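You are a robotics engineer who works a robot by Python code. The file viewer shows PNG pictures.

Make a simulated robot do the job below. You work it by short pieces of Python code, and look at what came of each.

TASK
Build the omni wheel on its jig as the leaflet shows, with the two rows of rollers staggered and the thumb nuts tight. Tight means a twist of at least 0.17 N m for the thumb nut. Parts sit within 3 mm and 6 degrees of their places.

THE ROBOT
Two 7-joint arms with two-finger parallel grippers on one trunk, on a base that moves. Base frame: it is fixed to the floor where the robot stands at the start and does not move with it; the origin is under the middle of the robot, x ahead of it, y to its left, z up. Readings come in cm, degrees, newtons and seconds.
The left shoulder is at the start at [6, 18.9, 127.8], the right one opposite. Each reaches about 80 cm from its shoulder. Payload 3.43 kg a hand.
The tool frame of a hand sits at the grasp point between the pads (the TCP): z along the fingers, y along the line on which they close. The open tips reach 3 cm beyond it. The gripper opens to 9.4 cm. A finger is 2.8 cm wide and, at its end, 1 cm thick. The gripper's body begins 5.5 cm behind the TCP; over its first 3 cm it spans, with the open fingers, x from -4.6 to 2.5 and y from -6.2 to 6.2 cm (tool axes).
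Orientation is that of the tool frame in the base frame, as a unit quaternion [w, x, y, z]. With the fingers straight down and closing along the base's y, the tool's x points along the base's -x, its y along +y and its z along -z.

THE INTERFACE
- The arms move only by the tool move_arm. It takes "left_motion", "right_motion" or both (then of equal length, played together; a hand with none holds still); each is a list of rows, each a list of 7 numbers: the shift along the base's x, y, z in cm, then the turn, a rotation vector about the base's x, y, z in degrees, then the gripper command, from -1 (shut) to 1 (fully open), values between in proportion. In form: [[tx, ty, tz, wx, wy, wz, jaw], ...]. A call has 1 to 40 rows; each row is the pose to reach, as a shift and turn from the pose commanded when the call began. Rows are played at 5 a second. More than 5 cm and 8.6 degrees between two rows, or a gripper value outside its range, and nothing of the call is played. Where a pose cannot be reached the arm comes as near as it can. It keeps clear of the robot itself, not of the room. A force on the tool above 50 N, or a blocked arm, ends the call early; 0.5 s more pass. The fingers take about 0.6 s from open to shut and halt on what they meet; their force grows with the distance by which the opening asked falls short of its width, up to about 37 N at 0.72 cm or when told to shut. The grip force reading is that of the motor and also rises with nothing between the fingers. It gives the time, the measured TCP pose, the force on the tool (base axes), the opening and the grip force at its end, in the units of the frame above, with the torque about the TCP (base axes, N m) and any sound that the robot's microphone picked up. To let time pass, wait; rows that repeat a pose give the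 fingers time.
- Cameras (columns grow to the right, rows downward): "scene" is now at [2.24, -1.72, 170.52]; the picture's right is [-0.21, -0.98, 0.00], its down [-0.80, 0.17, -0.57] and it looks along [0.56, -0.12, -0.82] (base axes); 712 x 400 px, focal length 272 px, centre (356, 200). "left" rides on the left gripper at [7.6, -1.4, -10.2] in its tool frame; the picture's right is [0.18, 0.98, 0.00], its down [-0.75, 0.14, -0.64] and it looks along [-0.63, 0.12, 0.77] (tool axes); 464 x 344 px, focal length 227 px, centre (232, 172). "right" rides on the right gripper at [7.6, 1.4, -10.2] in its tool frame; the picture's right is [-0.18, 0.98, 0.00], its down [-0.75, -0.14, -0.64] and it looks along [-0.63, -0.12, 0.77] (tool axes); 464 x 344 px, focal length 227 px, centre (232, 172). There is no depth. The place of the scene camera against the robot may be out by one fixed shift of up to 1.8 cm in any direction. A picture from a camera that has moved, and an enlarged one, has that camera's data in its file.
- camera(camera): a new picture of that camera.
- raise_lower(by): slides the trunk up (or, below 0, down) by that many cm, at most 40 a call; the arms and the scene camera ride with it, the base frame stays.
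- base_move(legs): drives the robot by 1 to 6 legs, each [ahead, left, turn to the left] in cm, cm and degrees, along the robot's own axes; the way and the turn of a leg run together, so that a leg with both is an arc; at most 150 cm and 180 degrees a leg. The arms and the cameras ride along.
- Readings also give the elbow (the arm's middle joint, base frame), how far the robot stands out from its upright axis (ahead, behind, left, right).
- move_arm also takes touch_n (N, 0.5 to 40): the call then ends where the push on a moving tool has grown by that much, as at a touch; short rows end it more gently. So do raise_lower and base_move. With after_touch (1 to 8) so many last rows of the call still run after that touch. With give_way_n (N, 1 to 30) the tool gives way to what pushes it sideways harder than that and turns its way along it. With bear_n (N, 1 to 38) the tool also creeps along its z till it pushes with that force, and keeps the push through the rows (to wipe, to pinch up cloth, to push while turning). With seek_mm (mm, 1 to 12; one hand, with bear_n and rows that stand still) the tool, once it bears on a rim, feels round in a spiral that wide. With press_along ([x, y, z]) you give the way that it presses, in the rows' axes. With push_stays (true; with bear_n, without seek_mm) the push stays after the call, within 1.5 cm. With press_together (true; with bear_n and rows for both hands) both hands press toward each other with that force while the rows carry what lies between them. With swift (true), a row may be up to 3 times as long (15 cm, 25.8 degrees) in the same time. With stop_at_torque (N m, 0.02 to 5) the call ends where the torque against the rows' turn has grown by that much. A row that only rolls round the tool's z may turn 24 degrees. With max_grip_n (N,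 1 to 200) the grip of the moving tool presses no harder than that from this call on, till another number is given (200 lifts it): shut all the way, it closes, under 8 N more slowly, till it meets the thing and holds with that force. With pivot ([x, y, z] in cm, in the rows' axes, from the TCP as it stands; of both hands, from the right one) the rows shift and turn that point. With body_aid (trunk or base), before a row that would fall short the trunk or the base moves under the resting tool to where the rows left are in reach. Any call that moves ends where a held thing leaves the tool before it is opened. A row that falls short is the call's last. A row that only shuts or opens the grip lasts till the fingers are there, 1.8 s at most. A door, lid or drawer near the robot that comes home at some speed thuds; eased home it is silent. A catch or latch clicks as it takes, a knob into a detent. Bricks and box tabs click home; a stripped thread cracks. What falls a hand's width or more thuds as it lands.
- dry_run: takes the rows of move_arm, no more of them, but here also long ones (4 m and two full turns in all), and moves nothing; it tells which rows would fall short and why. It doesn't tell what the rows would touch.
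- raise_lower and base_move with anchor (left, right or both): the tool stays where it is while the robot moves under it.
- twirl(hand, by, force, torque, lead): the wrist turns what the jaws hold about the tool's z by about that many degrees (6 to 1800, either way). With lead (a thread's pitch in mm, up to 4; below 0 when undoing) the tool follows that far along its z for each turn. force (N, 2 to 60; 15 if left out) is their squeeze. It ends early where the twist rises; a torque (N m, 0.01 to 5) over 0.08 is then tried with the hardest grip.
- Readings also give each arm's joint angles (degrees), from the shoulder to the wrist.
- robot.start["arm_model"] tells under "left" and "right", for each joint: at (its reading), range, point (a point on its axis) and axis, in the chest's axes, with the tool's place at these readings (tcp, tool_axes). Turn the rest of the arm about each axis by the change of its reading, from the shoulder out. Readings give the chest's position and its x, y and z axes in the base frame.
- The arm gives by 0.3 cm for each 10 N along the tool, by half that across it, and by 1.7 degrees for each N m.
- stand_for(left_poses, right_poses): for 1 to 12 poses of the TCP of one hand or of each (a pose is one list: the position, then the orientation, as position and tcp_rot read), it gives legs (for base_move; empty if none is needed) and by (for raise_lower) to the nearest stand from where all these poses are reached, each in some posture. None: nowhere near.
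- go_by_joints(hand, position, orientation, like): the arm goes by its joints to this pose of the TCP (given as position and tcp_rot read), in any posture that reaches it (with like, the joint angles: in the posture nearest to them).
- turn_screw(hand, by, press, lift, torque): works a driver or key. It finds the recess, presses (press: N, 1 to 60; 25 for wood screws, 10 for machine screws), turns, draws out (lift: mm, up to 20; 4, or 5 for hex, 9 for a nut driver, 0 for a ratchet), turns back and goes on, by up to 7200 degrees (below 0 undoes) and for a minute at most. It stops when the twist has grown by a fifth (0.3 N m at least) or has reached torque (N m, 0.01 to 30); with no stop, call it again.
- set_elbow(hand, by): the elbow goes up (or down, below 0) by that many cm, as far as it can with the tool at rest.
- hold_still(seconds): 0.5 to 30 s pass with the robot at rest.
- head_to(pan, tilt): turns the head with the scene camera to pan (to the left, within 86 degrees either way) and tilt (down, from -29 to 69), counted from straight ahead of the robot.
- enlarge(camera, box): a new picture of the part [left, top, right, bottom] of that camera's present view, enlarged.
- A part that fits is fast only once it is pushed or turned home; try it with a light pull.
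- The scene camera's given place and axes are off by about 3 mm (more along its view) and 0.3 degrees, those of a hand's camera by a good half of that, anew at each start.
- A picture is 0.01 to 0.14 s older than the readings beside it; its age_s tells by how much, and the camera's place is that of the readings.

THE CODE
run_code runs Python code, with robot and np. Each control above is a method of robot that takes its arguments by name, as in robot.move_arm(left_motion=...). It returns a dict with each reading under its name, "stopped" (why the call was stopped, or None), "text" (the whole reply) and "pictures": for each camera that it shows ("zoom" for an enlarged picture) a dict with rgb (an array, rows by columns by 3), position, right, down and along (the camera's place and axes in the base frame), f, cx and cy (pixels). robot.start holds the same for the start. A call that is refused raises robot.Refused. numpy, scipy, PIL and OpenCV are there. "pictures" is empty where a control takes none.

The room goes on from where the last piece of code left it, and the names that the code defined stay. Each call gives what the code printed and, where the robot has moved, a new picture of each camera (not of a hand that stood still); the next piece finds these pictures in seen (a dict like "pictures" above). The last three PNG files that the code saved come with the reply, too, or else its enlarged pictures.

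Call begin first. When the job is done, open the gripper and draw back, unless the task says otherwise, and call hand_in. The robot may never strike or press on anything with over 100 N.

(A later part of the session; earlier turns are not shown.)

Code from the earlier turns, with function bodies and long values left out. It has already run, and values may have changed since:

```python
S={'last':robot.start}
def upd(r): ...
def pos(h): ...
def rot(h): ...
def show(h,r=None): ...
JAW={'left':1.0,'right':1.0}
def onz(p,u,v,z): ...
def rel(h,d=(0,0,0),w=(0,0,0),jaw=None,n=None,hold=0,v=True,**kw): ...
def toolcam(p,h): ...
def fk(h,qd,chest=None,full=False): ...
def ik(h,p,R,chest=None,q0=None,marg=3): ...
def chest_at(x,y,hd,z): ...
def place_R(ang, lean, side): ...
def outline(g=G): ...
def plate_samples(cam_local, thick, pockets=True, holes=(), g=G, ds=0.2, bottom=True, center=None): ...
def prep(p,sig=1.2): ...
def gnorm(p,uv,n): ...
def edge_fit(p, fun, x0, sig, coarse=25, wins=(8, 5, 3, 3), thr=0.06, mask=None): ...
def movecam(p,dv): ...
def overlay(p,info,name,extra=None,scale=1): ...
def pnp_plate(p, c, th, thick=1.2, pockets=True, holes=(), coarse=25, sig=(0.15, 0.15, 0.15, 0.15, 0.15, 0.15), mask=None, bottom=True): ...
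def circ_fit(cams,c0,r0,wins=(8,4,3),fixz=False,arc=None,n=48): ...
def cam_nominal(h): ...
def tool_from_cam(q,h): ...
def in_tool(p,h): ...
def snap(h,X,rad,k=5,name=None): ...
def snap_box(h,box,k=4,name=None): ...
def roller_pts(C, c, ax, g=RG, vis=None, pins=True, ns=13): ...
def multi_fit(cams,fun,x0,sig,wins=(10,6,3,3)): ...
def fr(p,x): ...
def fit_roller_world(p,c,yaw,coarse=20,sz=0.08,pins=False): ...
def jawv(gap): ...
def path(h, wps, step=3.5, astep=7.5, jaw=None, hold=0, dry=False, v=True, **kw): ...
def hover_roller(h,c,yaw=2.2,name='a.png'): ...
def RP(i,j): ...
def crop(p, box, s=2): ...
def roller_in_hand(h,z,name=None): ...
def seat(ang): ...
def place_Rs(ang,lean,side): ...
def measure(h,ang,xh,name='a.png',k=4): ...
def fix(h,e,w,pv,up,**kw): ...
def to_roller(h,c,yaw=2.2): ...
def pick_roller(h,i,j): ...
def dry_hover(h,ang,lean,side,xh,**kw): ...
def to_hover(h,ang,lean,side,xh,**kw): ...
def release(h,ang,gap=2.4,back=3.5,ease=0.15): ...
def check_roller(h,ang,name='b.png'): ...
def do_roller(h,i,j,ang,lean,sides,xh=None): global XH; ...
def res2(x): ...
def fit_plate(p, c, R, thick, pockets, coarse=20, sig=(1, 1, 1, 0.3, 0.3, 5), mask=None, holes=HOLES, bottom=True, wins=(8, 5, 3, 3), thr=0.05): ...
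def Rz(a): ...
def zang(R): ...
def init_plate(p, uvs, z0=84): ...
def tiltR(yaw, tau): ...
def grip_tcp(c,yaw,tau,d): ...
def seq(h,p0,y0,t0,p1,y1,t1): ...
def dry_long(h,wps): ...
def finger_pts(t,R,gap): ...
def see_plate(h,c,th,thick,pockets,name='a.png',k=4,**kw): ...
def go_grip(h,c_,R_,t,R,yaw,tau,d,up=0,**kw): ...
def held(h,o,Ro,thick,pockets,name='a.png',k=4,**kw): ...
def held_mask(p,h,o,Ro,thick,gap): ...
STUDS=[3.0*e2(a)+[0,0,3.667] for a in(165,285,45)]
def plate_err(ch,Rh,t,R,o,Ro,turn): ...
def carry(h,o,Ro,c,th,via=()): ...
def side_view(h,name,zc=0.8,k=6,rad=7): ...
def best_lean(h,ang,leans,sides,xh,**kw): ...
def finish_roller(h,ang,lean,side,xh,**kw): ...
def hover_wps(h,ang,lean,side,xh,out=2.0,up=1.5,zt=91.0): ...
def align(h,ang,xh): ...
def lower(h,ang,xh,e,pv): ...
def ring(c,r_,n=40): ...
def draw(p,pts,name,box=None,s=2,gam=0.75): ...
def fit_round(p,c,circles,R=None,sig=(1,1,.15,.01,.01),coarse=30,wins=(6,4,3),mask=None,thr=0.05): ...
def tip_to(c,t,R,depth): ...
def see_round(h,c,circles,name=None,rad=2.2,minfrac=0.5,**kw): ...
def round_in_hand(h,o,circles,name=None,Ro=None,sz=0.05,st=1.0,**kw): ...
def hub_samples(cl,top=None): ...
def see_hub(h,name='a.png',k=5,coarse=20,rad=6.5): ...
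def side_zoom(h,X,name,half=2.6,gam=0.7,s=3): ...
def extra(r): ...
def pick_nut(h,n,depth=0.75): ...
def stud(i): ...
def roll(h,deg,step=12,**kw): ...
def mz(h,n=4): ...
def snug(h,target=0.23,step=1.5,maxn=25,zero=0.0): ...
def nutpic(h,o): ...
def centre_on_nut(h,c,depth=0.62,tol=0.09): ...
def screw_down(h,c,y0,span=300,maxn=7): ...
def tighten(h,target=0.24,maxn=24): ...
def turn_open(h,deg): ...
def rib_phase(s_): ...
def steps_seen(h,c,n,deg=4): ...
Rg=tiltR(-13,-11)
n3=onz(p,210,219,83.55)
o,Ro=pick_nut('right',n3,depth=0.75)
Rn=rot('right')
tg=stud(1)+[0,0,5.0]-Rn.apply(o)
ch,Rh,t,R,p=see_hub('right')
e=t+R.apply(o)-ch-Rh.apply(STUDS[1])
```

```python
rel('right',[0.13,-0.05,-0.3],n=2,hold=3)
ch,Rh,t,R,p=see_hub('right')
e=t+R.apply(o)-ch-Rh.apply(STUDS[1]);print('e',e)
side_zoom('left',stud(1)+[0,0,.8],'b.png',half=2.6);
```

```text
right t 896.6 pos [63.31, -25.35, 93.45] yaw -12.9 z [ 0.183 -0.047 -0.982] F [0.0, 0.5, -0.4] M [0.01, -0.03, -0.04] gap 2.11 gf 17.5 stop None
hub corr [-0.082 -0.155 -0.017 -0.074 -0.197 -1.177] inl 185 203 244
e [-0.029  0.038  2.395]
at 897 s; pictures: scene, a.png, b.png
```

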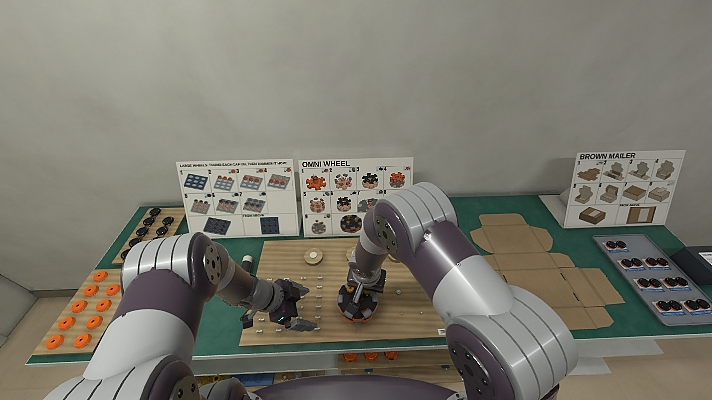

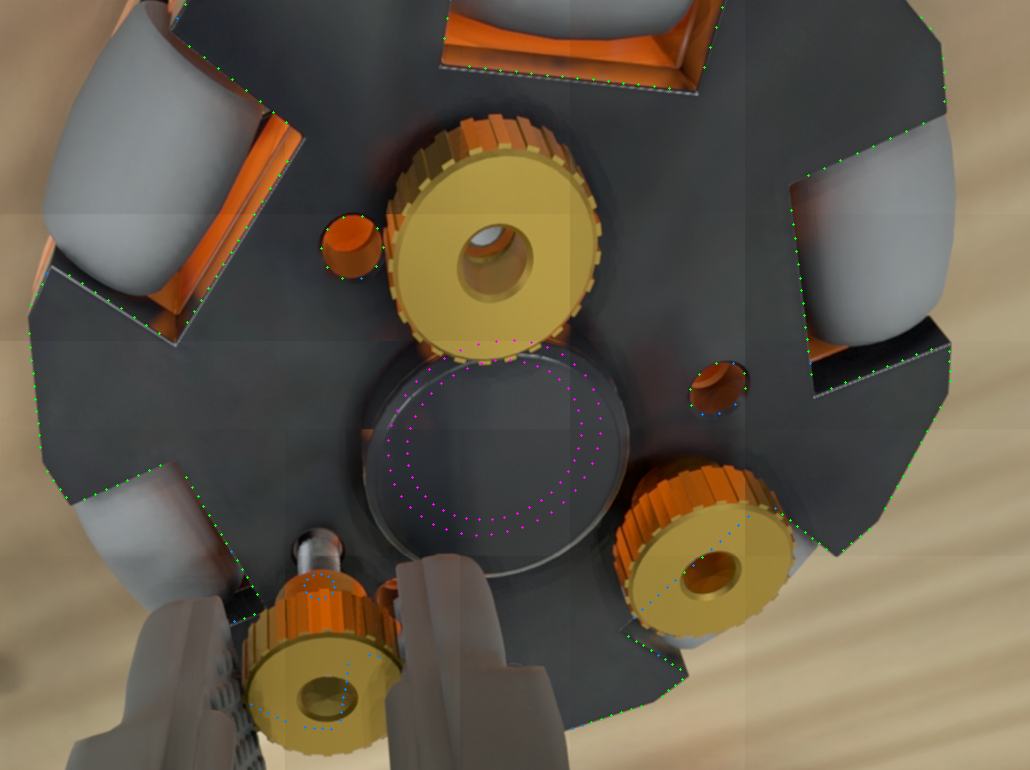

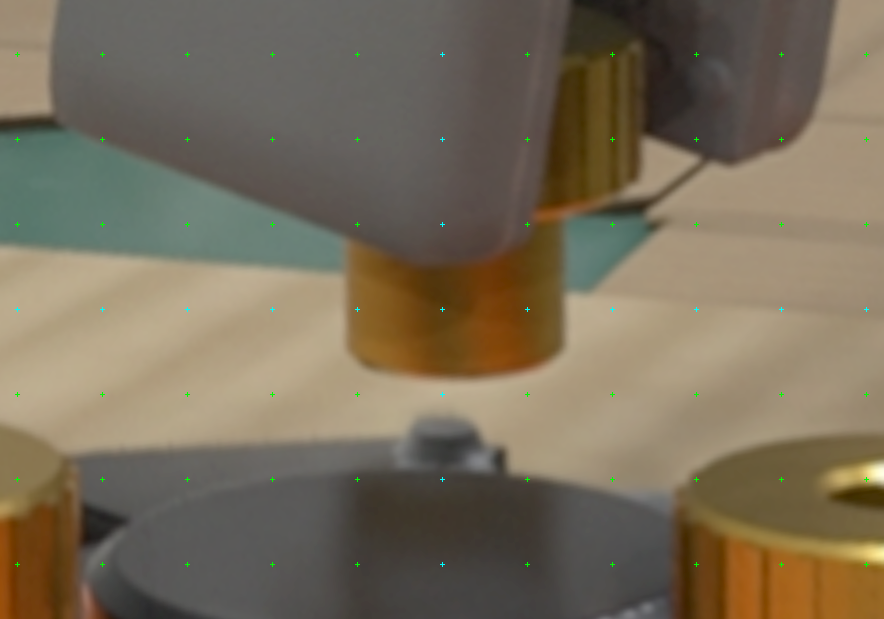

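```python
z0=pos('right')[2]
r=rel('right',[0.06,-0.01,-1.25],n=8,hold=2,touch_n=4)
print(z0-pos('right')[2])
ch,Rh,t,R,p=see_hub('right')
e=t+R.apply(o)-ch-Rh.apply(STUDS[1]);print('e',e)
side_zoom('left',stud(1)+[0,0,.8],'b.png',half=2.6);
```

```text
right t 898.7 pos [63.31, -25.25, 92.44] yaw -13.0 z [ 0.185 -0.049 -0.982] F [2.6, -1.6, -0.9] M [-0.06, -0.06, -0.01] gap 2.11 gf 17.8 stop stopped in row 8 (right hand): the force on the tool changed by as much as was asked; the commanded pose now lies on the row's line, as far along as the tool got
1.0100000000000051
hub corr [-0.124 -0.063 -0.005 -0.247 -0.392 -0.821] inl 196 211 248
e [ 0.037 -0.016  1.418]
at 899 s; pictures: scene, right, a.png, b.png
```

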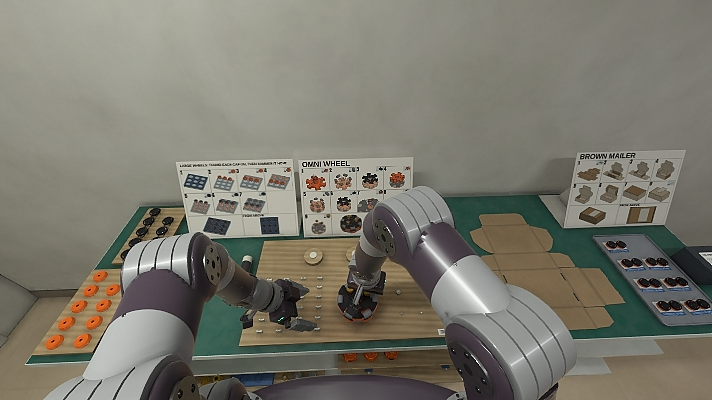

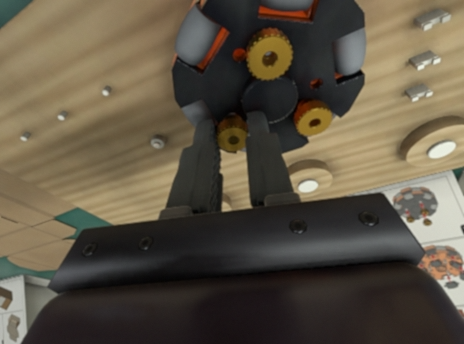

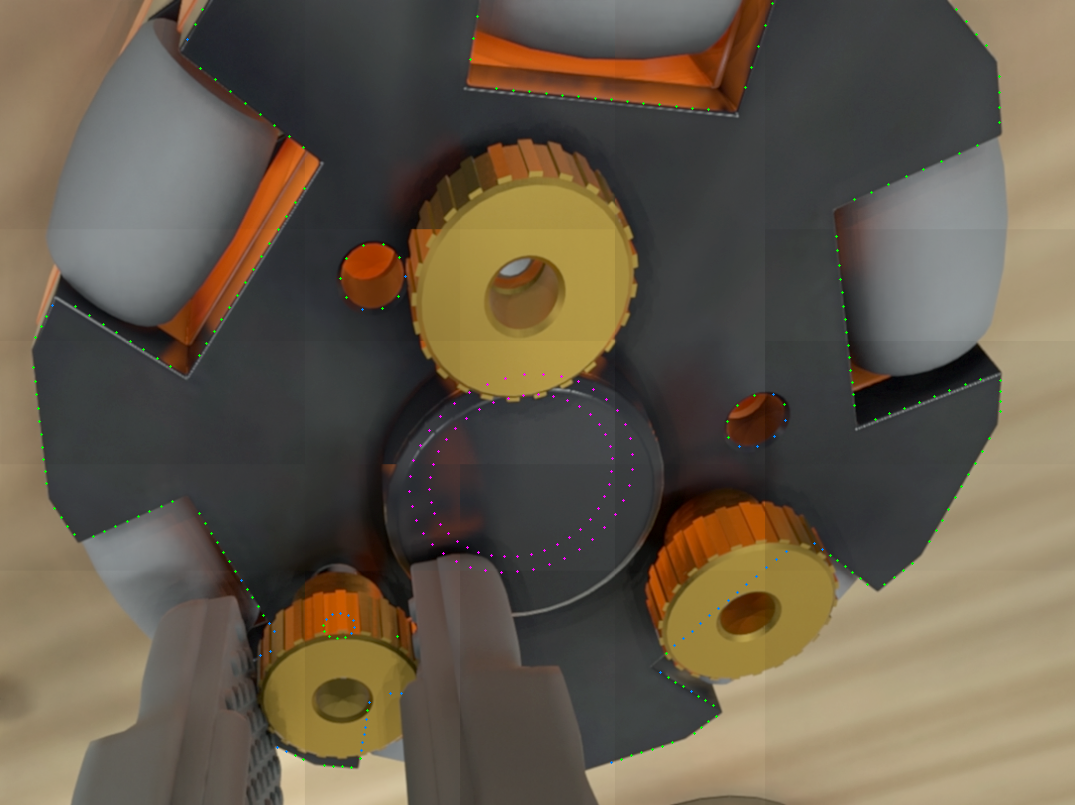

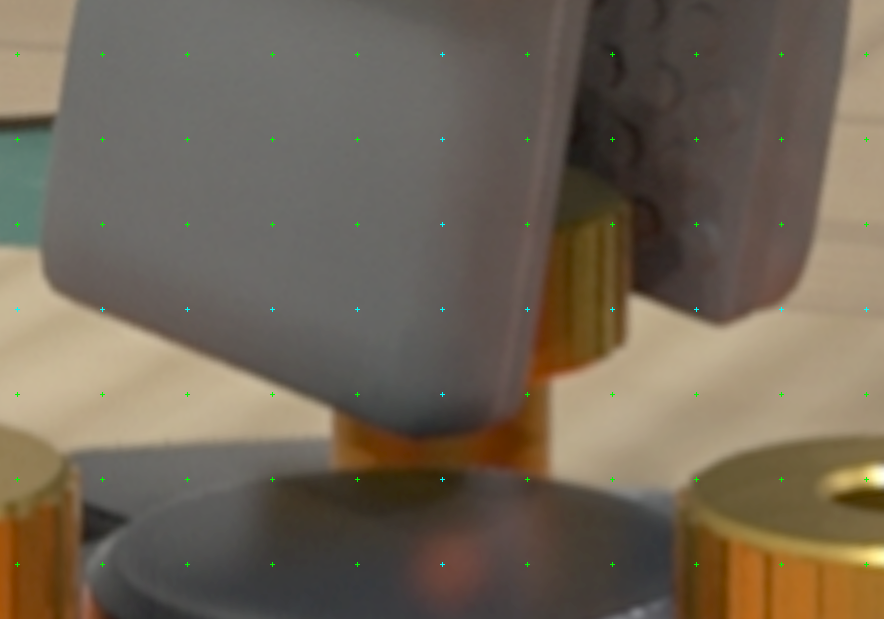

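```python
rel('right',jaw=jawv(3.2),hold=4)
rel('right',[0,0,2.5],n=2,hold=1)
cB=stud(1)+[0,0,1.43]
p0=pos('right');p1=cB+[0,0,3+1.5]
print(path('right',seq('right',p0,-13,-11,p1,180,0),hold=3,dry=True))
side_zoom('left',stud(1)+[0,0,.8],'b.png',half=2.6);
```

```text
right t 899.8 pos [63.24, -25.29, 92.5] yaw -13.0 z [ 0.183 -0.049 -0.982] F [-1.0, -0.7, 0.0] M [0.01, 0.01, 0.02] gap 3.2 gf 0.0 stop None
right t 900.9 pos [63.31, -25.25, 94.91] yaw -13.1 z [ 0.179 -0.049 -0.983] F [0.6, 1.0, -0.7] M [-0.01, 0.01, 0.0] gap 3.2 gf 0.1 stop None
right hand would fall short: row 30, 31, 32, 33, 34, 35 (row 30: joint 3, 7 at its end (1 is at the shoulder); short by 0.1 cm and 49.0 degrees; another posture of the arm reaches the last pose; with body_aid the robot looks for a place from which the rows are in reach)
at 901 s; pictures: scene, right, b.png
```

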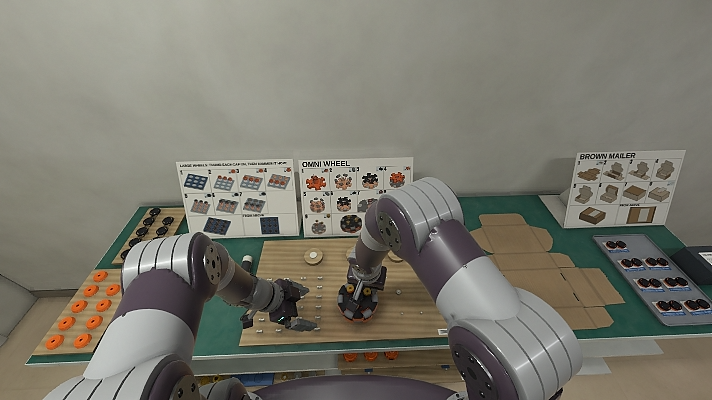

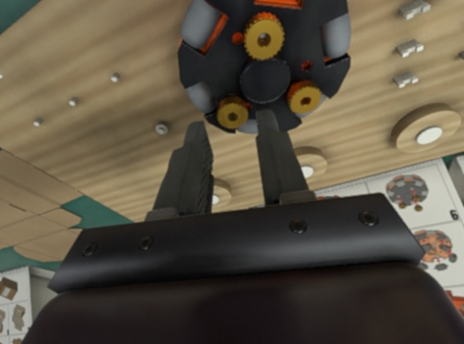

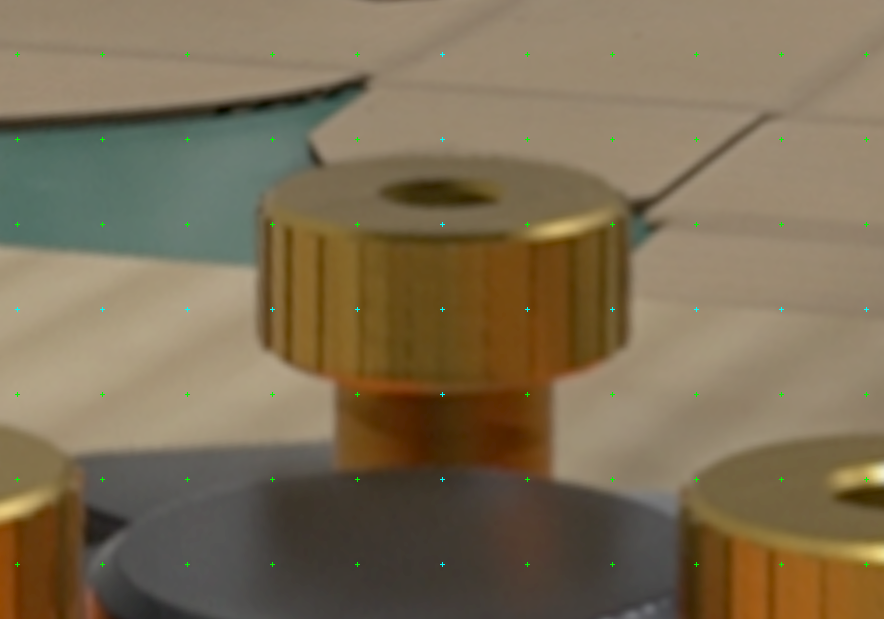

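```python
print(S['last']['right_joint_angles'] if 'right_joint_angles' in S['last'] else [k for k in S['last']])
path('right',seq('right',p0,-13,-11,p1,115,0),hold=3)
for span in (240,270,300):
    n=int(np.ceil(span/12));rows=[[0,0,-2.1,0,0,0,float(JAW['right'])]]+[[0,0,-2.1,0,0,-span*k/n,float(JAW['right'])] for k in range(1,n+1)]
    print(span,robot.dry_run(right_motion=rows)['text'])
print(S['last']['text'])
```

```text
['stopped', 'text', 'time', 'left_position', 'left_tcp_rot', 'left_contact_force', 'left_moment', 'left_finger_gap', 'left_grasp_force', 'left_joint angles', 'left_elbow', 'right_position', 'right_tcp_rot', 'right_contact_force', 'right_moment', 'right_finger_gap', 'right_grasp_force', 'right_joint angles', 'right_elbow', "right joints allow a turn about the tool's z of", 'trunk travel left (down, up)', 'robot x, y, heading', 'stands out', 'chest position', 'chest axes', 'head pan, tilt', 'pictures']
right t 905.1 pos [63.73, -25.41, 94.8] yaw 114.9 z [-0.011 -0.002 -1.   ] F [0.0, -1.0, 0.3] M [-0.04, -0.02, 0.0] gap 3.2 gf 0.1 stop None
240 every row is in reach
270 every row is in reach
300 right hand would fall short: row 24, 25, 26 (row 24: joint 3, 7 at its end (1 is at the shoulder); short by 0.2 cm and 7.0 degrees; another posture of the arm reaches the last pose; with body_aid the robot looks for a place from which the rows are in reach)
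time: 905.1
left_position: [58.1, -7.46, 92.88]
left_tcp_rot: [0.229, 0.563, 0.776, -0.169]
left_contact_force: [-0.8, -0.4, 0.3]
left_mean force: [0.12, 0.0, -0.02]
left_moment: [0.0, 0.01, 0.01]
left_finger_gap: 9.33
left_grasp_force: 0.1
left_joint angles: [13.8, -3.3, 88.7, 78.7, 70.8, 35.2, -151.5]
left_elbow: [44.06, 0.8, 135.16]
right_position: [63.73, -25.41, 94.8]
right_tcp_rot: [0.004, 0.843, -0.538, -0.004]
right_contact_force: [0.0, -1.0, 0.3]
right_mean force: [-0.06, -0.37, -0.22]
right_moment: [-0.04, -0.02, 0.0]
right_finger_gap: 3.2
right_grasp_force: 0.1
right_joint angles: [-23.9, 41.3, 13.8, 104.9, 0.4, 20.5, -91.7]
right_elbow: [52.51, -30.74, 139.56]
right joints allow a turn about the tool's z of: [260.0, -80.0]
trunk travel left (down, up): [-78.6, 20.4]
robot x, y, heading: [23.42, -21.09, -0.2]
stands out: [46.2, 25.2, 30.4, 27.5]
chest position: [23.27, -21.75, 121.39]
chest axes: [[1.0, -0.005, -0.0014], [0.005, 1.0, -0.0006], [0.0014, 0.0006, 1.0]]
head pan, tilt: [0.0, 45.0]
at 905 s; pictures: scene, right
```

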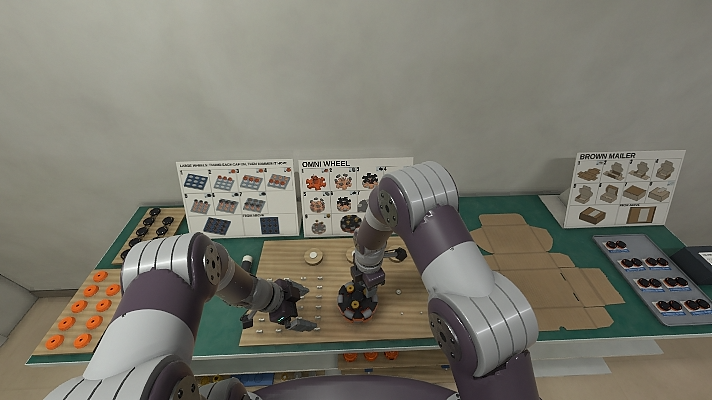

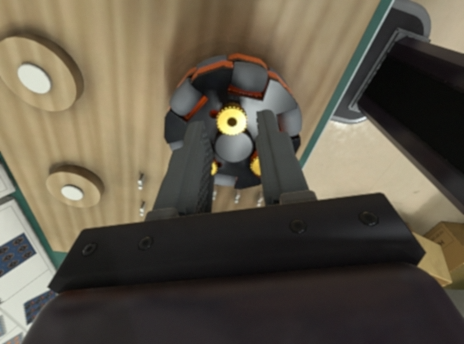

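```python
turn_open('right',60);show('right');print(S['last']["right joints allow a turn about the tool's z of"])
cB=centre_on_nut('right',cB,depth=-0.4,tol=0.12)
n=25;rows=[[0,0,-1,0,0,0,float(JAW['right'])]]+[[0,0,-1,0,0,-300*k/n,float(JAW['right'])] for k in range(1,n+1)]
print(robot.dry_run(right_motion=rows)['text'])
cB,done=screw_down('right',cB,175,maxn=2);print(cB,done)
side_zoom('left',stud(1)+[0,0,.8],'b.png',half=2.6);
```

```text
right t 906.4 pos [63.78, -25.37, 94.8] yaw 175.3 z [-0.006 -0.006 -1.   ] F [-0.5, -0.1, -1.0] M [-0.02, 0.0, 0.03] gap 3.2 gf 0.1 stop None
[320.0, -20.0]
round [ 63.703 -25.449  90.191] inl 58 62 in tool [ 0.024 -0.003  4.6  ]
round [ 63.705 -25.394  90.143] inl 53 62 in tool [-0.015 -0.014  3.434]
every row is in reach
round [ 63.696 -25.391  90.128] inl 57 62 in tool [-0.023 -0.016  3.449]
round [ 63.725 -25.412  90.248] inl 49 62 in tool [ 0.028 -0.035  2.273]
right t 915.9 pos [63.82, -25.39, 92.39] yaw -125.1 z [-0.002 -0.001 -1.   ] F [1.6, -1.3, 3.5] M [0.02, -0.03, 0.02] gap 2.05 gf 28.1 stop None
[]
round [ 63.709 -25.46   90.178] inl 51 62 in tool [0.021 0.011 2.385]
right t 927.7 pos [63.8, -25.51, 92.38] yaw -125.1 z [ 0.  0. -1.] F [0.4, -1.7, 3.6] M [0.0, -0.06, 0.04] gap 2.08 gf 28.2 stop None
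[]
[ 63.709 -25.46   90.093] False
at 932 s; pictures: scene, right, b.png
```

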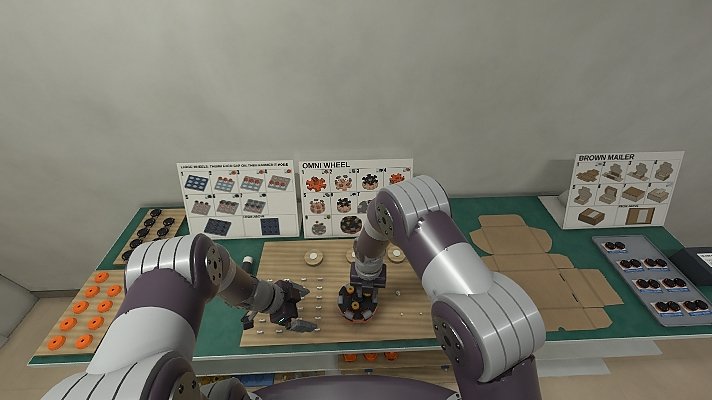

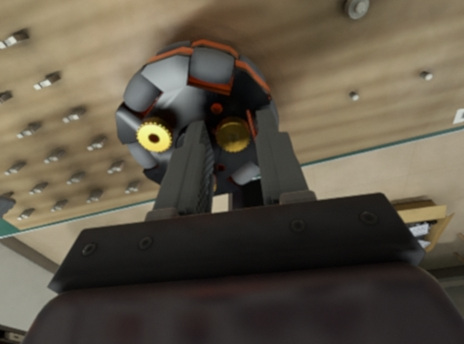

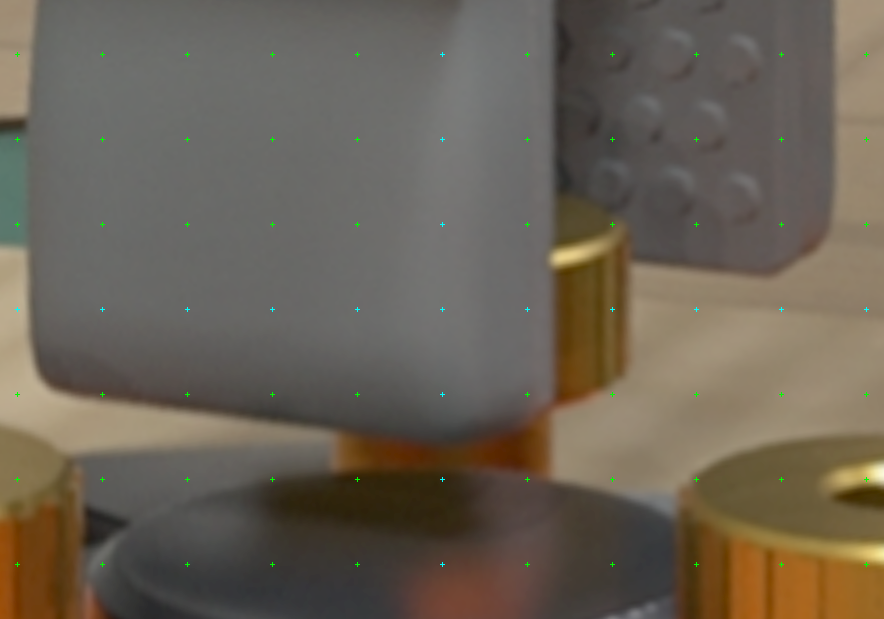

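```python
cB,done=screw_down('right',cB,175,maxn=4);print(cB,done)
side_zoom('left',stud(1)+[0,0,.8],'b.png',half=2.6);
```

```text
round [ 63.812 -25.448  90.209] inl 44 62 in tool [ 0.143 -0.004  2.164]
round [ 63.7   -25.55   90.078] inl 46 62 in tool [-0.111  0.026  2.425]
round [ 63.787 -25.404  90.   ] inl 52 62 in tool [-0.031 -0.039  2.495]
right t 941.8 pos [63.86, -25.51, 92.3] yaw -125.0 z [ 0.  0. -1.] F [0.7, 0.6, 3.1] M [0.02, -0.02, 0.0] gap 2.06 gf 28.7 stop None
[]
round [ 63.822 -25.645  90.042] inl 43 62 in tool [ 0.073 -0.024  2.283]
right t 953.5 pos [63.87, -25.42, 92.17] yaw -125.1 z [-0.002 -0.001 -1.   ] F [0.1, -1.1, 2.6] M [0.0, -0.08, 0.0] gap 2.06 gf 28.7 stop None
[]
round [ 63.873 -25.589  89.855] inl 44 62 in tool [ 0.017 -0.021  2.272]
right t 965.9 pos [63.81, -25.51, 92.11] yaw -110.0 z [-0.    -0.003 -1.   ] F [2.1, -0.9, 0.3] M [-0.07, -0.03, -0.09] gap 2.07 gf 29.4 stop stopped in row 25 (right hand): the torque grew by the amount asked; the commanded pose is now the measured one
['stopped in row 25 (right hand): the torque grew by the amount asked; the commanded pose is now the measured one']
[ 63.873 -25.589  89.855] True
at 966 s; pictures: scene, right, b.png
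```

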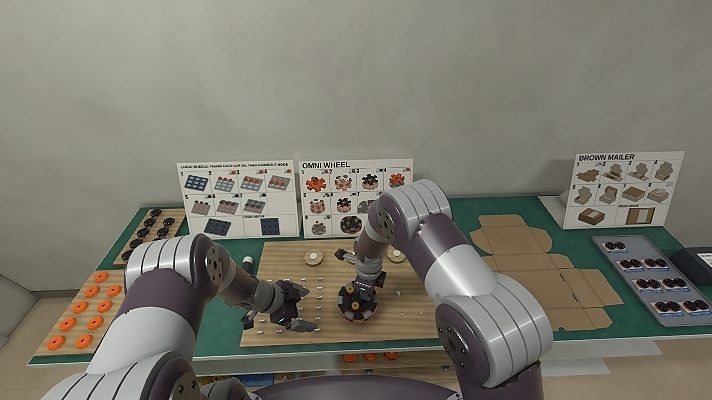

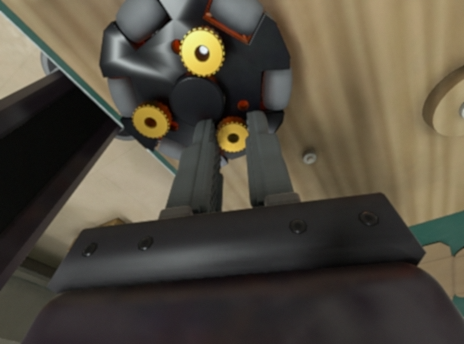

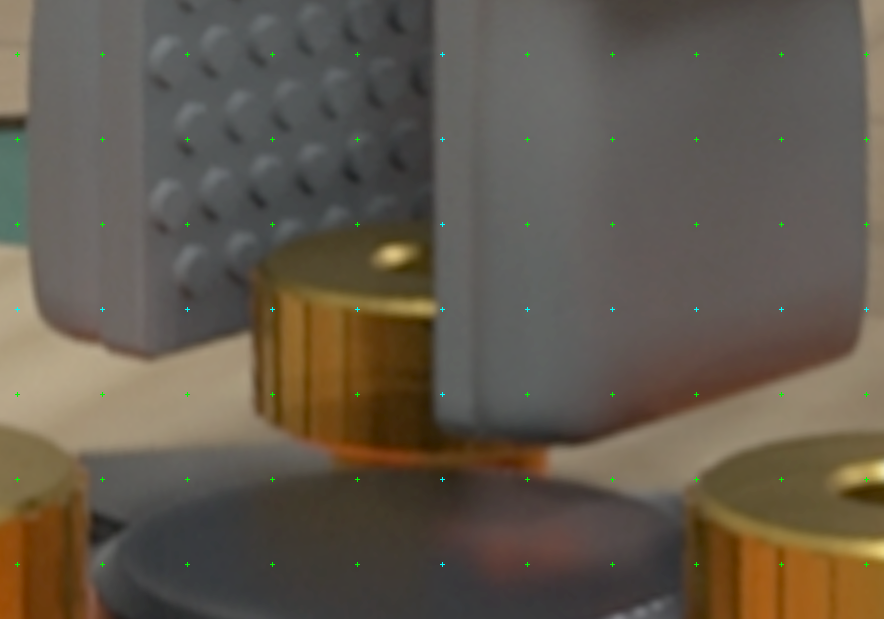

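```python
rel('right',[0,0,0.2],jaw=jawv(3.2),hold=3)
turn_open('right',200)
cB=centre_on_nut('right',cB)
rel('right',jaw=-1,hold=6,max_grip_n=35)
log=tighten('right')
side_zoom('left',stud(1)+[0,0,.8],'b.png',half=2.6);
```

```text
right t 966.8 pos [63.77, -25.49, 92.36] yaw -109.5 z [-0.004 -0.005 -1.   ] F [0.4, 0.5, -0.8] M [-0.01, 0.01, -0.02] gap 3.18 gf 0.0 stop None
round [ 63.869 -25.501  89.814] inl 56 62 in tool [-0.022 -0.023  2.476]
right t 971.1 pos [63.81, -25.43, 92.36] yaw 90.5 z [ 0.    -0.003 -1.   ] F [0.1, 0.4, -0.2] M [0.0, 0.01, -0.01] gap 2.03 gf 37.3 stop None
at rest -0.015 twist while turning [0.14, 0.18, 0.16, 0.16, 0.16, 0.15, 0.17, 0.15, 0.04, 0.15, 0.24, 0.25, 0.2, 0.23, 0.2, 0.28, 0.19, 0.24, 0.15, 0.09, 0.09, 0.22, 0.22, 0.2]
right t 995.0 pos [63.8, -25.39, 92.41] yaw -29.2 z [ 0.  0. -1.] F [0.4, 2.0, -0.7] M [0.04, 0.0, 0.2] gap 2.01 gf 36.8 stop None
at 995 s; pictures: scene, right, b.png
```

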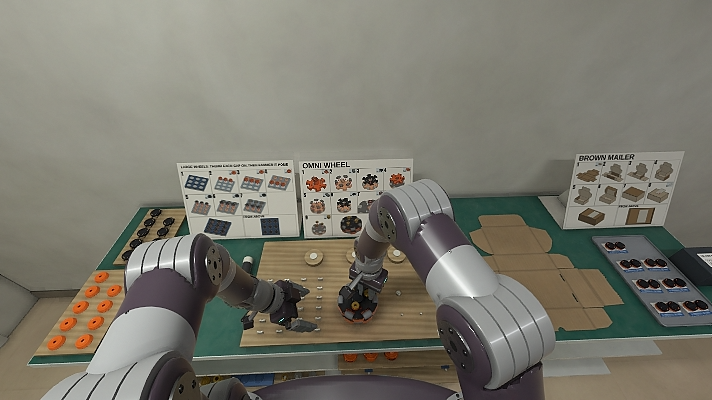

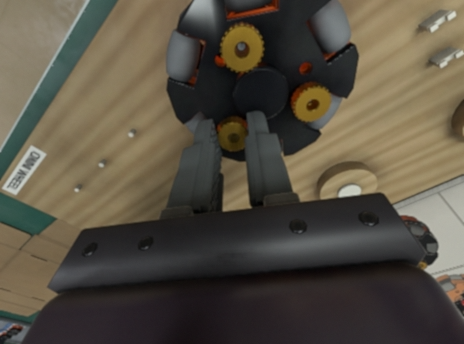

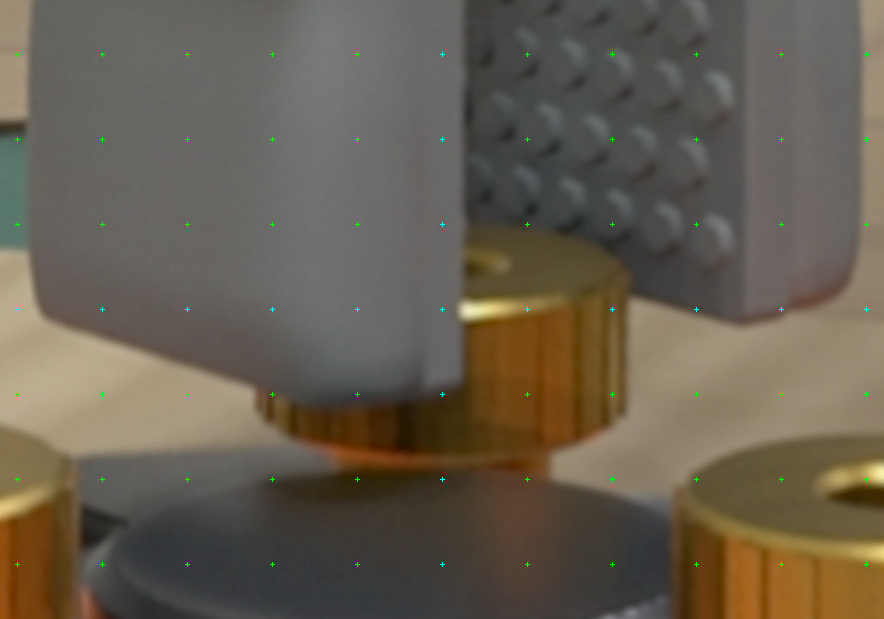

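```python
print(mz('right',6))
```

```text
0.075
at 998 s; pictures: scene
```

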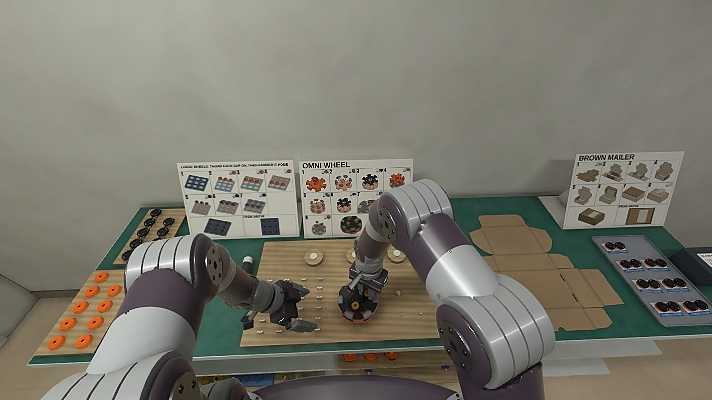

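```python
rel('right',jaw=jawv(3.2),hold=3)
turn_open('right',120)
cB=centre_on_nut('right',cB,depth=0.74)
rel('right',jaw=-1,hold=6,max_grip_n=200)
o=rot('right').inv().apply(cB-pos('right'));print(o)
steps_seen('right',np.array([0,0,o[2]]),8,deg=4)
show('right')
side_zoom('left',stud(1)+[0,0,.8],'b.png',half=2.6);
```

```text
right t 999.2 pos [63.78, -25.45, 92.43] yaw -29.4 z [-0.002  0.001 -1.   ] F [-0.9, 0.2, -0.4] M [0.03, 0.03, 0.02] gap 3.23 gf 0.0 stop None
round [ 63.798 -25.378  89.794] inl 60 62 in tool [ 0.027 -0.107  2.53 ]
round [ 63.794 -25.495  89.797] inl 61 62 in tool [-0.038 -0.019  2.275]
right t 1004.0 pos [63.84, -25.48, 92.2] yaw 90.5 z [-0.003 -0.006 -1.   ] F [0.2, -0.4, -0.2] M [0.04, -0.02, 0.03] gap 2.06 gf 37.4 stop None
[0.001 0.04  2.403]
start phase 5.4 (twist, gap, rib phase): [(0.22, 2.07, 2.4), (0.19, 2.07, -0.5), (0.11, 2.07, -3.8), (0.1, 2.07, -7.5), (0.17, 2.06, 3.4), (0.2, 2.06, 0.2), (0.13, 2.05, -2.3), (0.2, 2.05, -5.8)]
right t 1011.2 pos [63.82, -25.41, 92.21] yaw 58.7 z [-0.001 -0.003 -1.   ] F [0.1, 0.7, 0.5] M [-0.03, -0.06, 0.2] gap 2.05 gf 36.8 stop None
at 1011 s; pictures: scene, right, a.png, b.png
```

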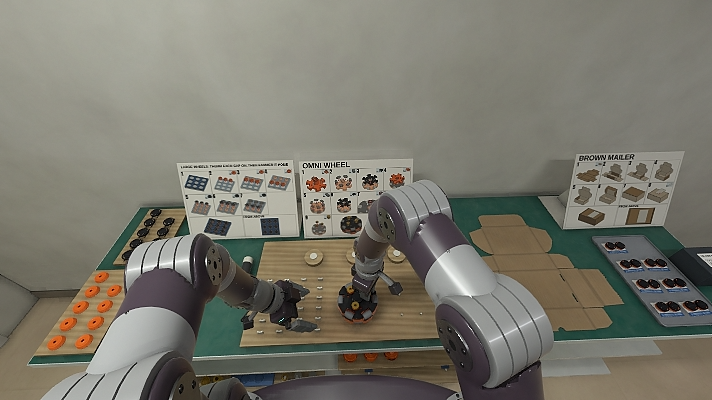

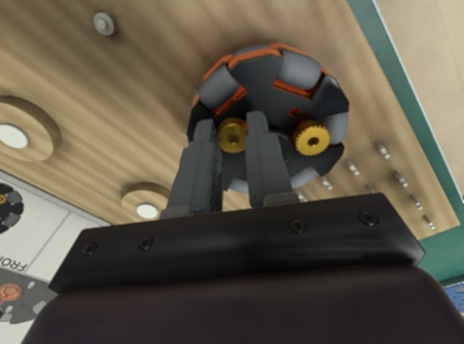

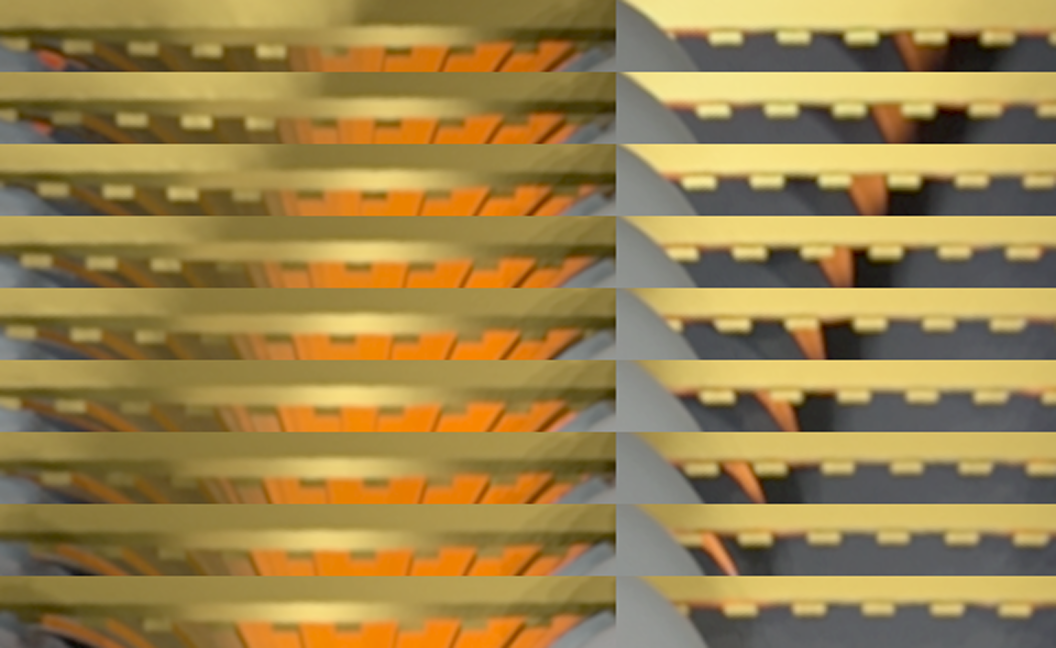

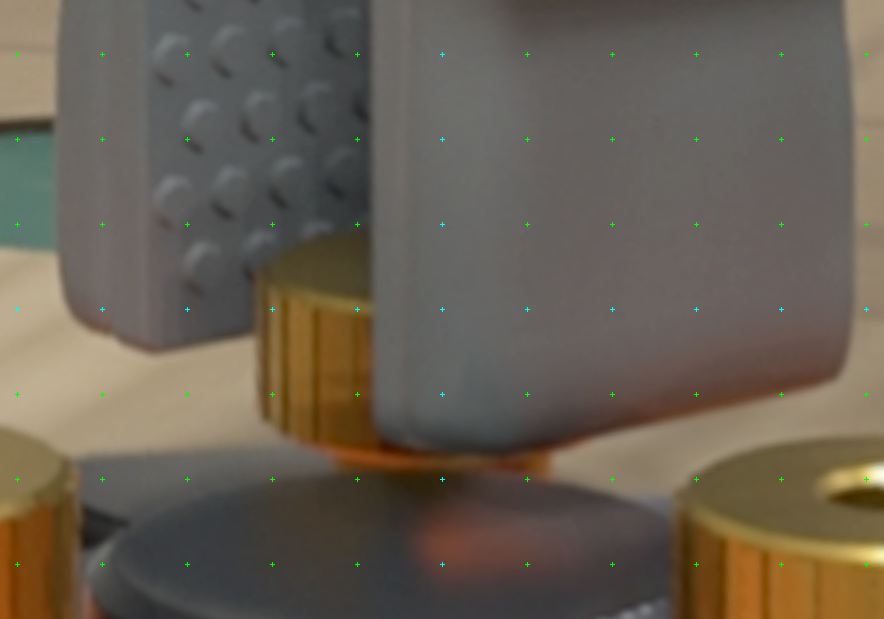

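```python
def ladder(h,levels,deg=24,step=2):
    for L in levels:
        rel(h,jaw=jawv(3.0),hold=3,v=False)
        rel(h,jaw=-1,hold=6,v=False)
        y0=rot(h);m0=S['last'][h+'_moment'][2]
        n=int(deg/step);rows=[[0,0,0,0,0,-deg*k/n,float(JAW[h])] for k in range(1,n+1)]
        r=upd(robot.move_arm(**{h+'_motion':rows},stop_at_torque=L))
        print('level',L,'m0',m0,'stopped',bool(r['stopped']),'turned',round(-(rot(h)*y0.inv()).as_rotvec(degrees=True)[2],1),'M',r[h+'_moment'],'F',r[h+'_contact_force'],'gap',r[h+'_finger_gap']);extra(r)
        if not r['stopped']: break
ladder('right',[0.17,0.2,0.23,0.26,0.29])
show('right')
```

```text
level 0.17 m0 -0.01 stopped True turned 0.8 M [0.0, -0.07, -0.04] F [0.5, 1.7, 1.3] gap 2.01
['stopped in row 3 (right hand): the torque grew by the amount asked; the commanded pose is now the measured one']
level 0.2 m0 -0.02 stopped True turned 2.7 M [0.02, -0.01, -0.01] F [0.0, 1.4, -0.1] gap 2.04
['stopped in row 3 (right hand): the torque grew by the amount asked; the commanded pose is now the measured one']
level 0.23 m0 -0.04 stopped True turned 9.6 M [-0.03, -0.04, -0.01] F [1.0, -1.2, -0.1] gap 2.05
['stopped in row 6 (right hand): the torque grew by the amount asked; the commanded pose is now the measured one']
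level 0.26 m0 -0.02 stopped True turned 3.0 M [-0.02, -0.05, -0.02] F [0.5, -1.3, -0.1] gap 2.04
['stopped in row 3 (right hand): the torque grew by the amount asked; the commanded pose is now the measured one']
level 0.29 m0 -0.03 stopped True turned 2.8 M [0.04, 0.0, -0.05] F [-0.2, 1.3, -0.4] gap 2.06
['stopped in row 3 (right hand): the torque grew by the amount asked; the commanded pose is now the measured one']
right t 1032.5 pos [63.76, -25.6, 92.28] yaw 39.8 z [-0.012 -0.009 -1.   ] F [-0.2, 1.3, -0.4] M [0.04, 0.0, -0.05] gap 2.06 gf 36.9 stop stopped in row 3 (right hand): the torque grew by the amount asked; the commanded pose is now the measured one
at 1032 s; pictures: scene, right
```

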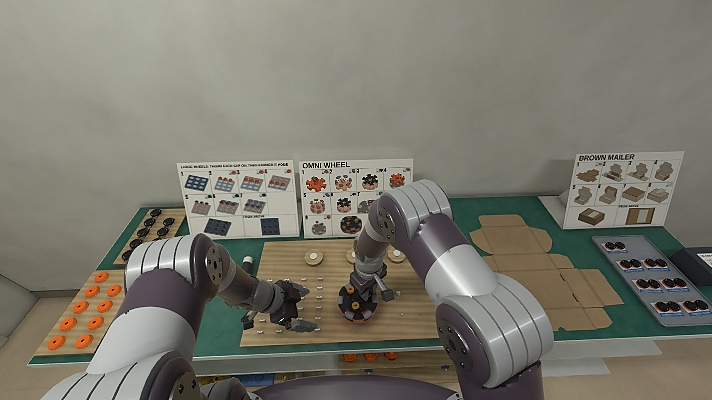

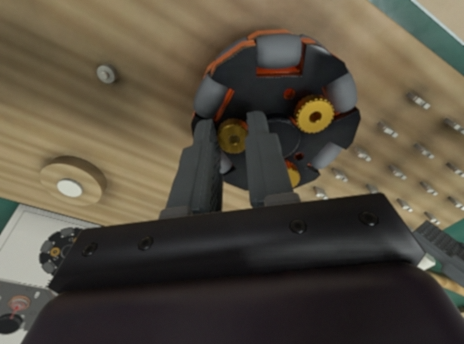

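```python
def to_nut(h,i,yaw):
    rel(h,jaw=jawv(3.2),hold=3,v=False)
    rel(h,[0,0,2.6],n=2,hold=1,v=False)
    c=stud(i)+[0,0,1.05]
    path(h,[(c+[0,0,3+1.6],tiltR(yaw,0))],hold=3)
    c=centre_on_nut(h,c,depth=-0.4,tol=0.12)
    c=centre_on_nut(h,c,depth=0.68)
    return c
cC=to_nut('right',2,80)
ladder('right',[0.2,0.24,0.27])
show('right')
side_zoom('left',stud(2)+[0,0,.8],'b.png',half=2.6);
```

```text
right t 1036.4 pos [64.96, -20.3, 94.48] yaw 80.3 z [-0.003 -0.003 -1.   ] F [-0.3, -0.5, 0.3] M [0.01, -0.03, 0.0] gap 3.16 gf 0.2 stop None
round [ 64.966 -20.486  89.906] inl 47 62 in tool [0.218 0.058 4.584]
round [ 64.912 -20.445  89.843] inl 57 62 in tool [-0.001 -0.033  3.52 ]
round [ 65.044 -20.48   89.809] inl 56 62 in tool [-0.128 -0.016  3.362]
round [ 65.086 -20.407  89.884] inl 54 62 in tool [0.027 0.054 3.411]
round [ 64.889 -20.399  89.802] inl 62 62 in tool [-0.017 -0.132  2.381]
round [ 64.977 -20.339  89.763] inl 54 62 in tool [ 0.014 -0.018  2.209]
level 0.2 m0 0.03 stopped True turned 2.3 M [0.03, -0.03, -0.02] F [-0.9, 0.7, 0.3] gap 2.05
['stopped in row 3 (right hand): the torque grew by the amount asked; the commanded pose is now the measured one']
level 0.24 m0 -0.01 stopped True turned 2.3 M [0.04, 0.01, -0.07] F [-0.5, 0.2, -1.1] gap 2.06
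['stopped in row 3 (right hand): the torque grew by the amount asked; the commanded pose is now the measured one']
level 0.27 m0 0.03 stopped False turned 23.7 M [-0.08, -0.05, 0.19] F [1.0, -0.6, 2.5] gap 2.06
[]
right t 1055.9 pos [65.02, -20.52, 92.21] yaw 52.2 z [-0.003  0.001 -1.   ] F [1.0, -0.6, 2.5] M [-0.08, -0.05, 0.19] gap 2.06 gf 37.1 stop None
at 1056 s; pictures: scene, right, b.png
```

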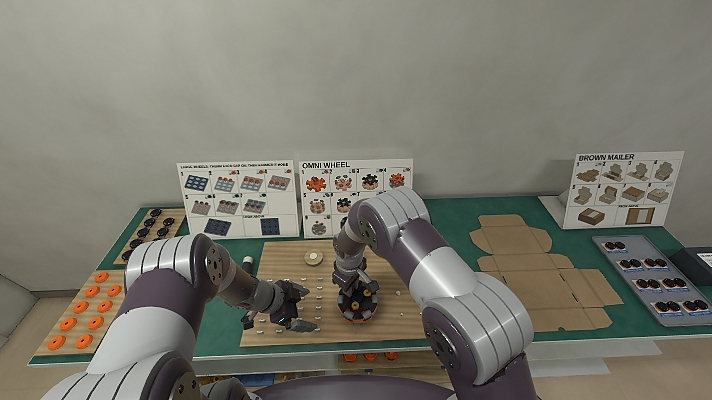

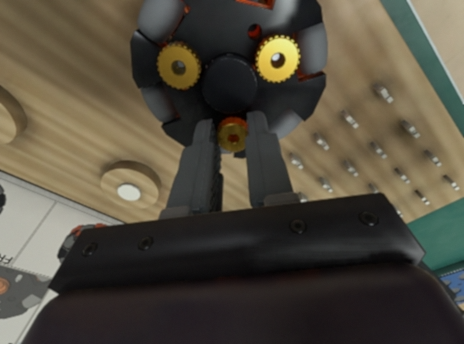

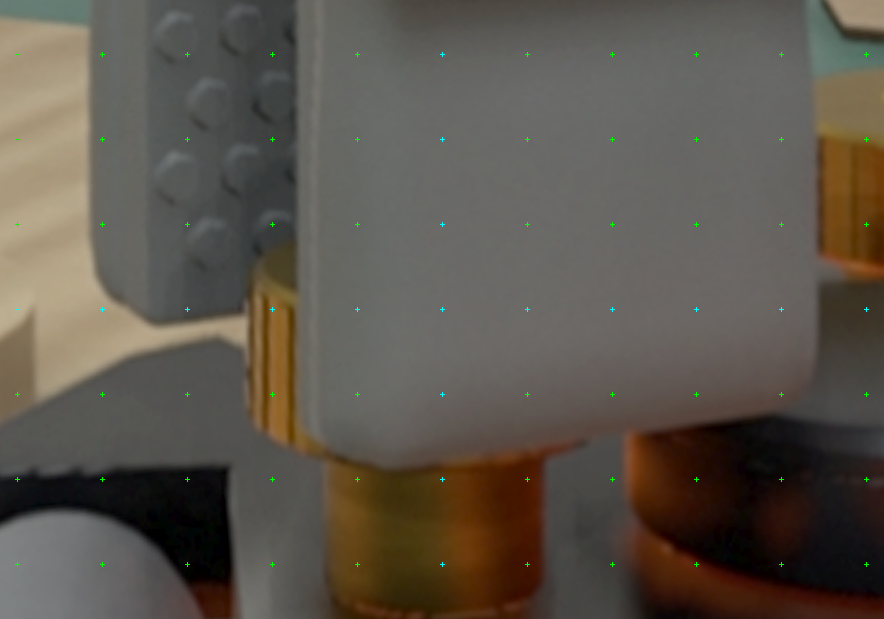

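```python
ladder('right',[0.24])
cA=to_nut('right',0,80)
ladder('right',[0.2,0.24,0.26])
show('right')
side_zoom('left',stud(0)+[0,0,.8],'b.png',half=2.6);
```

```text
level 0.24 m0 -0.03 stopped True turned 4.7 M [0.02, -0.02, 0.07] F [-0.1, -1.1, 0.2] gap 2.03
['stopped in row 3 (right hand): the torque grew by the amount asked; the commanded pose is now the measured one']
right t 1063.8 pos [60.11, -21.93, 94.48] yaw 79.8 z [ 0.002  0.001 -1.   ] F [-0.6, 0.1, -0.4] M [0.03, -0.02, -0.02] gap 3.15 gf 0.0 stop None
round [ 59.932 -22.077  90.246] inl 42 62 in tool [0.208 0.091 4.046]
round [ 59.97  -22.231  90.362] inl 38 62 in tool [ 0.104 -0.024  3.233]
round [ 59.965 -21.847  89.878] inl 55 62 in tool [-0.291 -0.082  3.971]
round [ 59.886 -22.153  90.443] inl 39 62 in tool [0.284 0.008 2.872]
round [ 60.063 -21.929  89.848] inl 55 62 in tool [-0.282 -0.037  2.838]
round [ 60.024 -21.966  89.909] inl 52 62 in tool [ 0.071 -0.025  2.255]
level 0.2 m0 0.02 stopped True turned 1.9 M [0.04, -0.03, -0.04] F [1.2, -0.2, -0.9] gap 2.04
['stopped in row 3 (right hand): the torque grew by the amount asked; the commanded pose is now the measured one']
level 0.24 m0 -0.04 stopped True turned 17.7 M [-0.02, -0.01, -0.05] F [-0.2, -1.3, 0.0] gap 2.06
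['stopped in row 10 (right hand): the torque grew by the amount asked; the commanded pose is now the measured one']
level 0.26 m0 -0.05 stopped True turned 1.9 M [0.02, -0.05, -0.02] F [0.4, -0.5, -0.1] gap 2.06
['stopped in row 3 (right hand): the torque grew by the amount asked; the commanded pose is now the measured one']
right t 1083.6 pos [60.03, -21.94, 92.23] yaw 58.3 z [-0.002 -0.005 -1.   ] F [0.4, -0.5, -0.1] M [0.02, -0.05, -0.02] gap 2.06 gf 37.0 stop stopped in row 3 (right hand): the torque grew by the amount asked; the commanded pose is now the measured one
at 1084 s; pictures: scene, right, b.png
```

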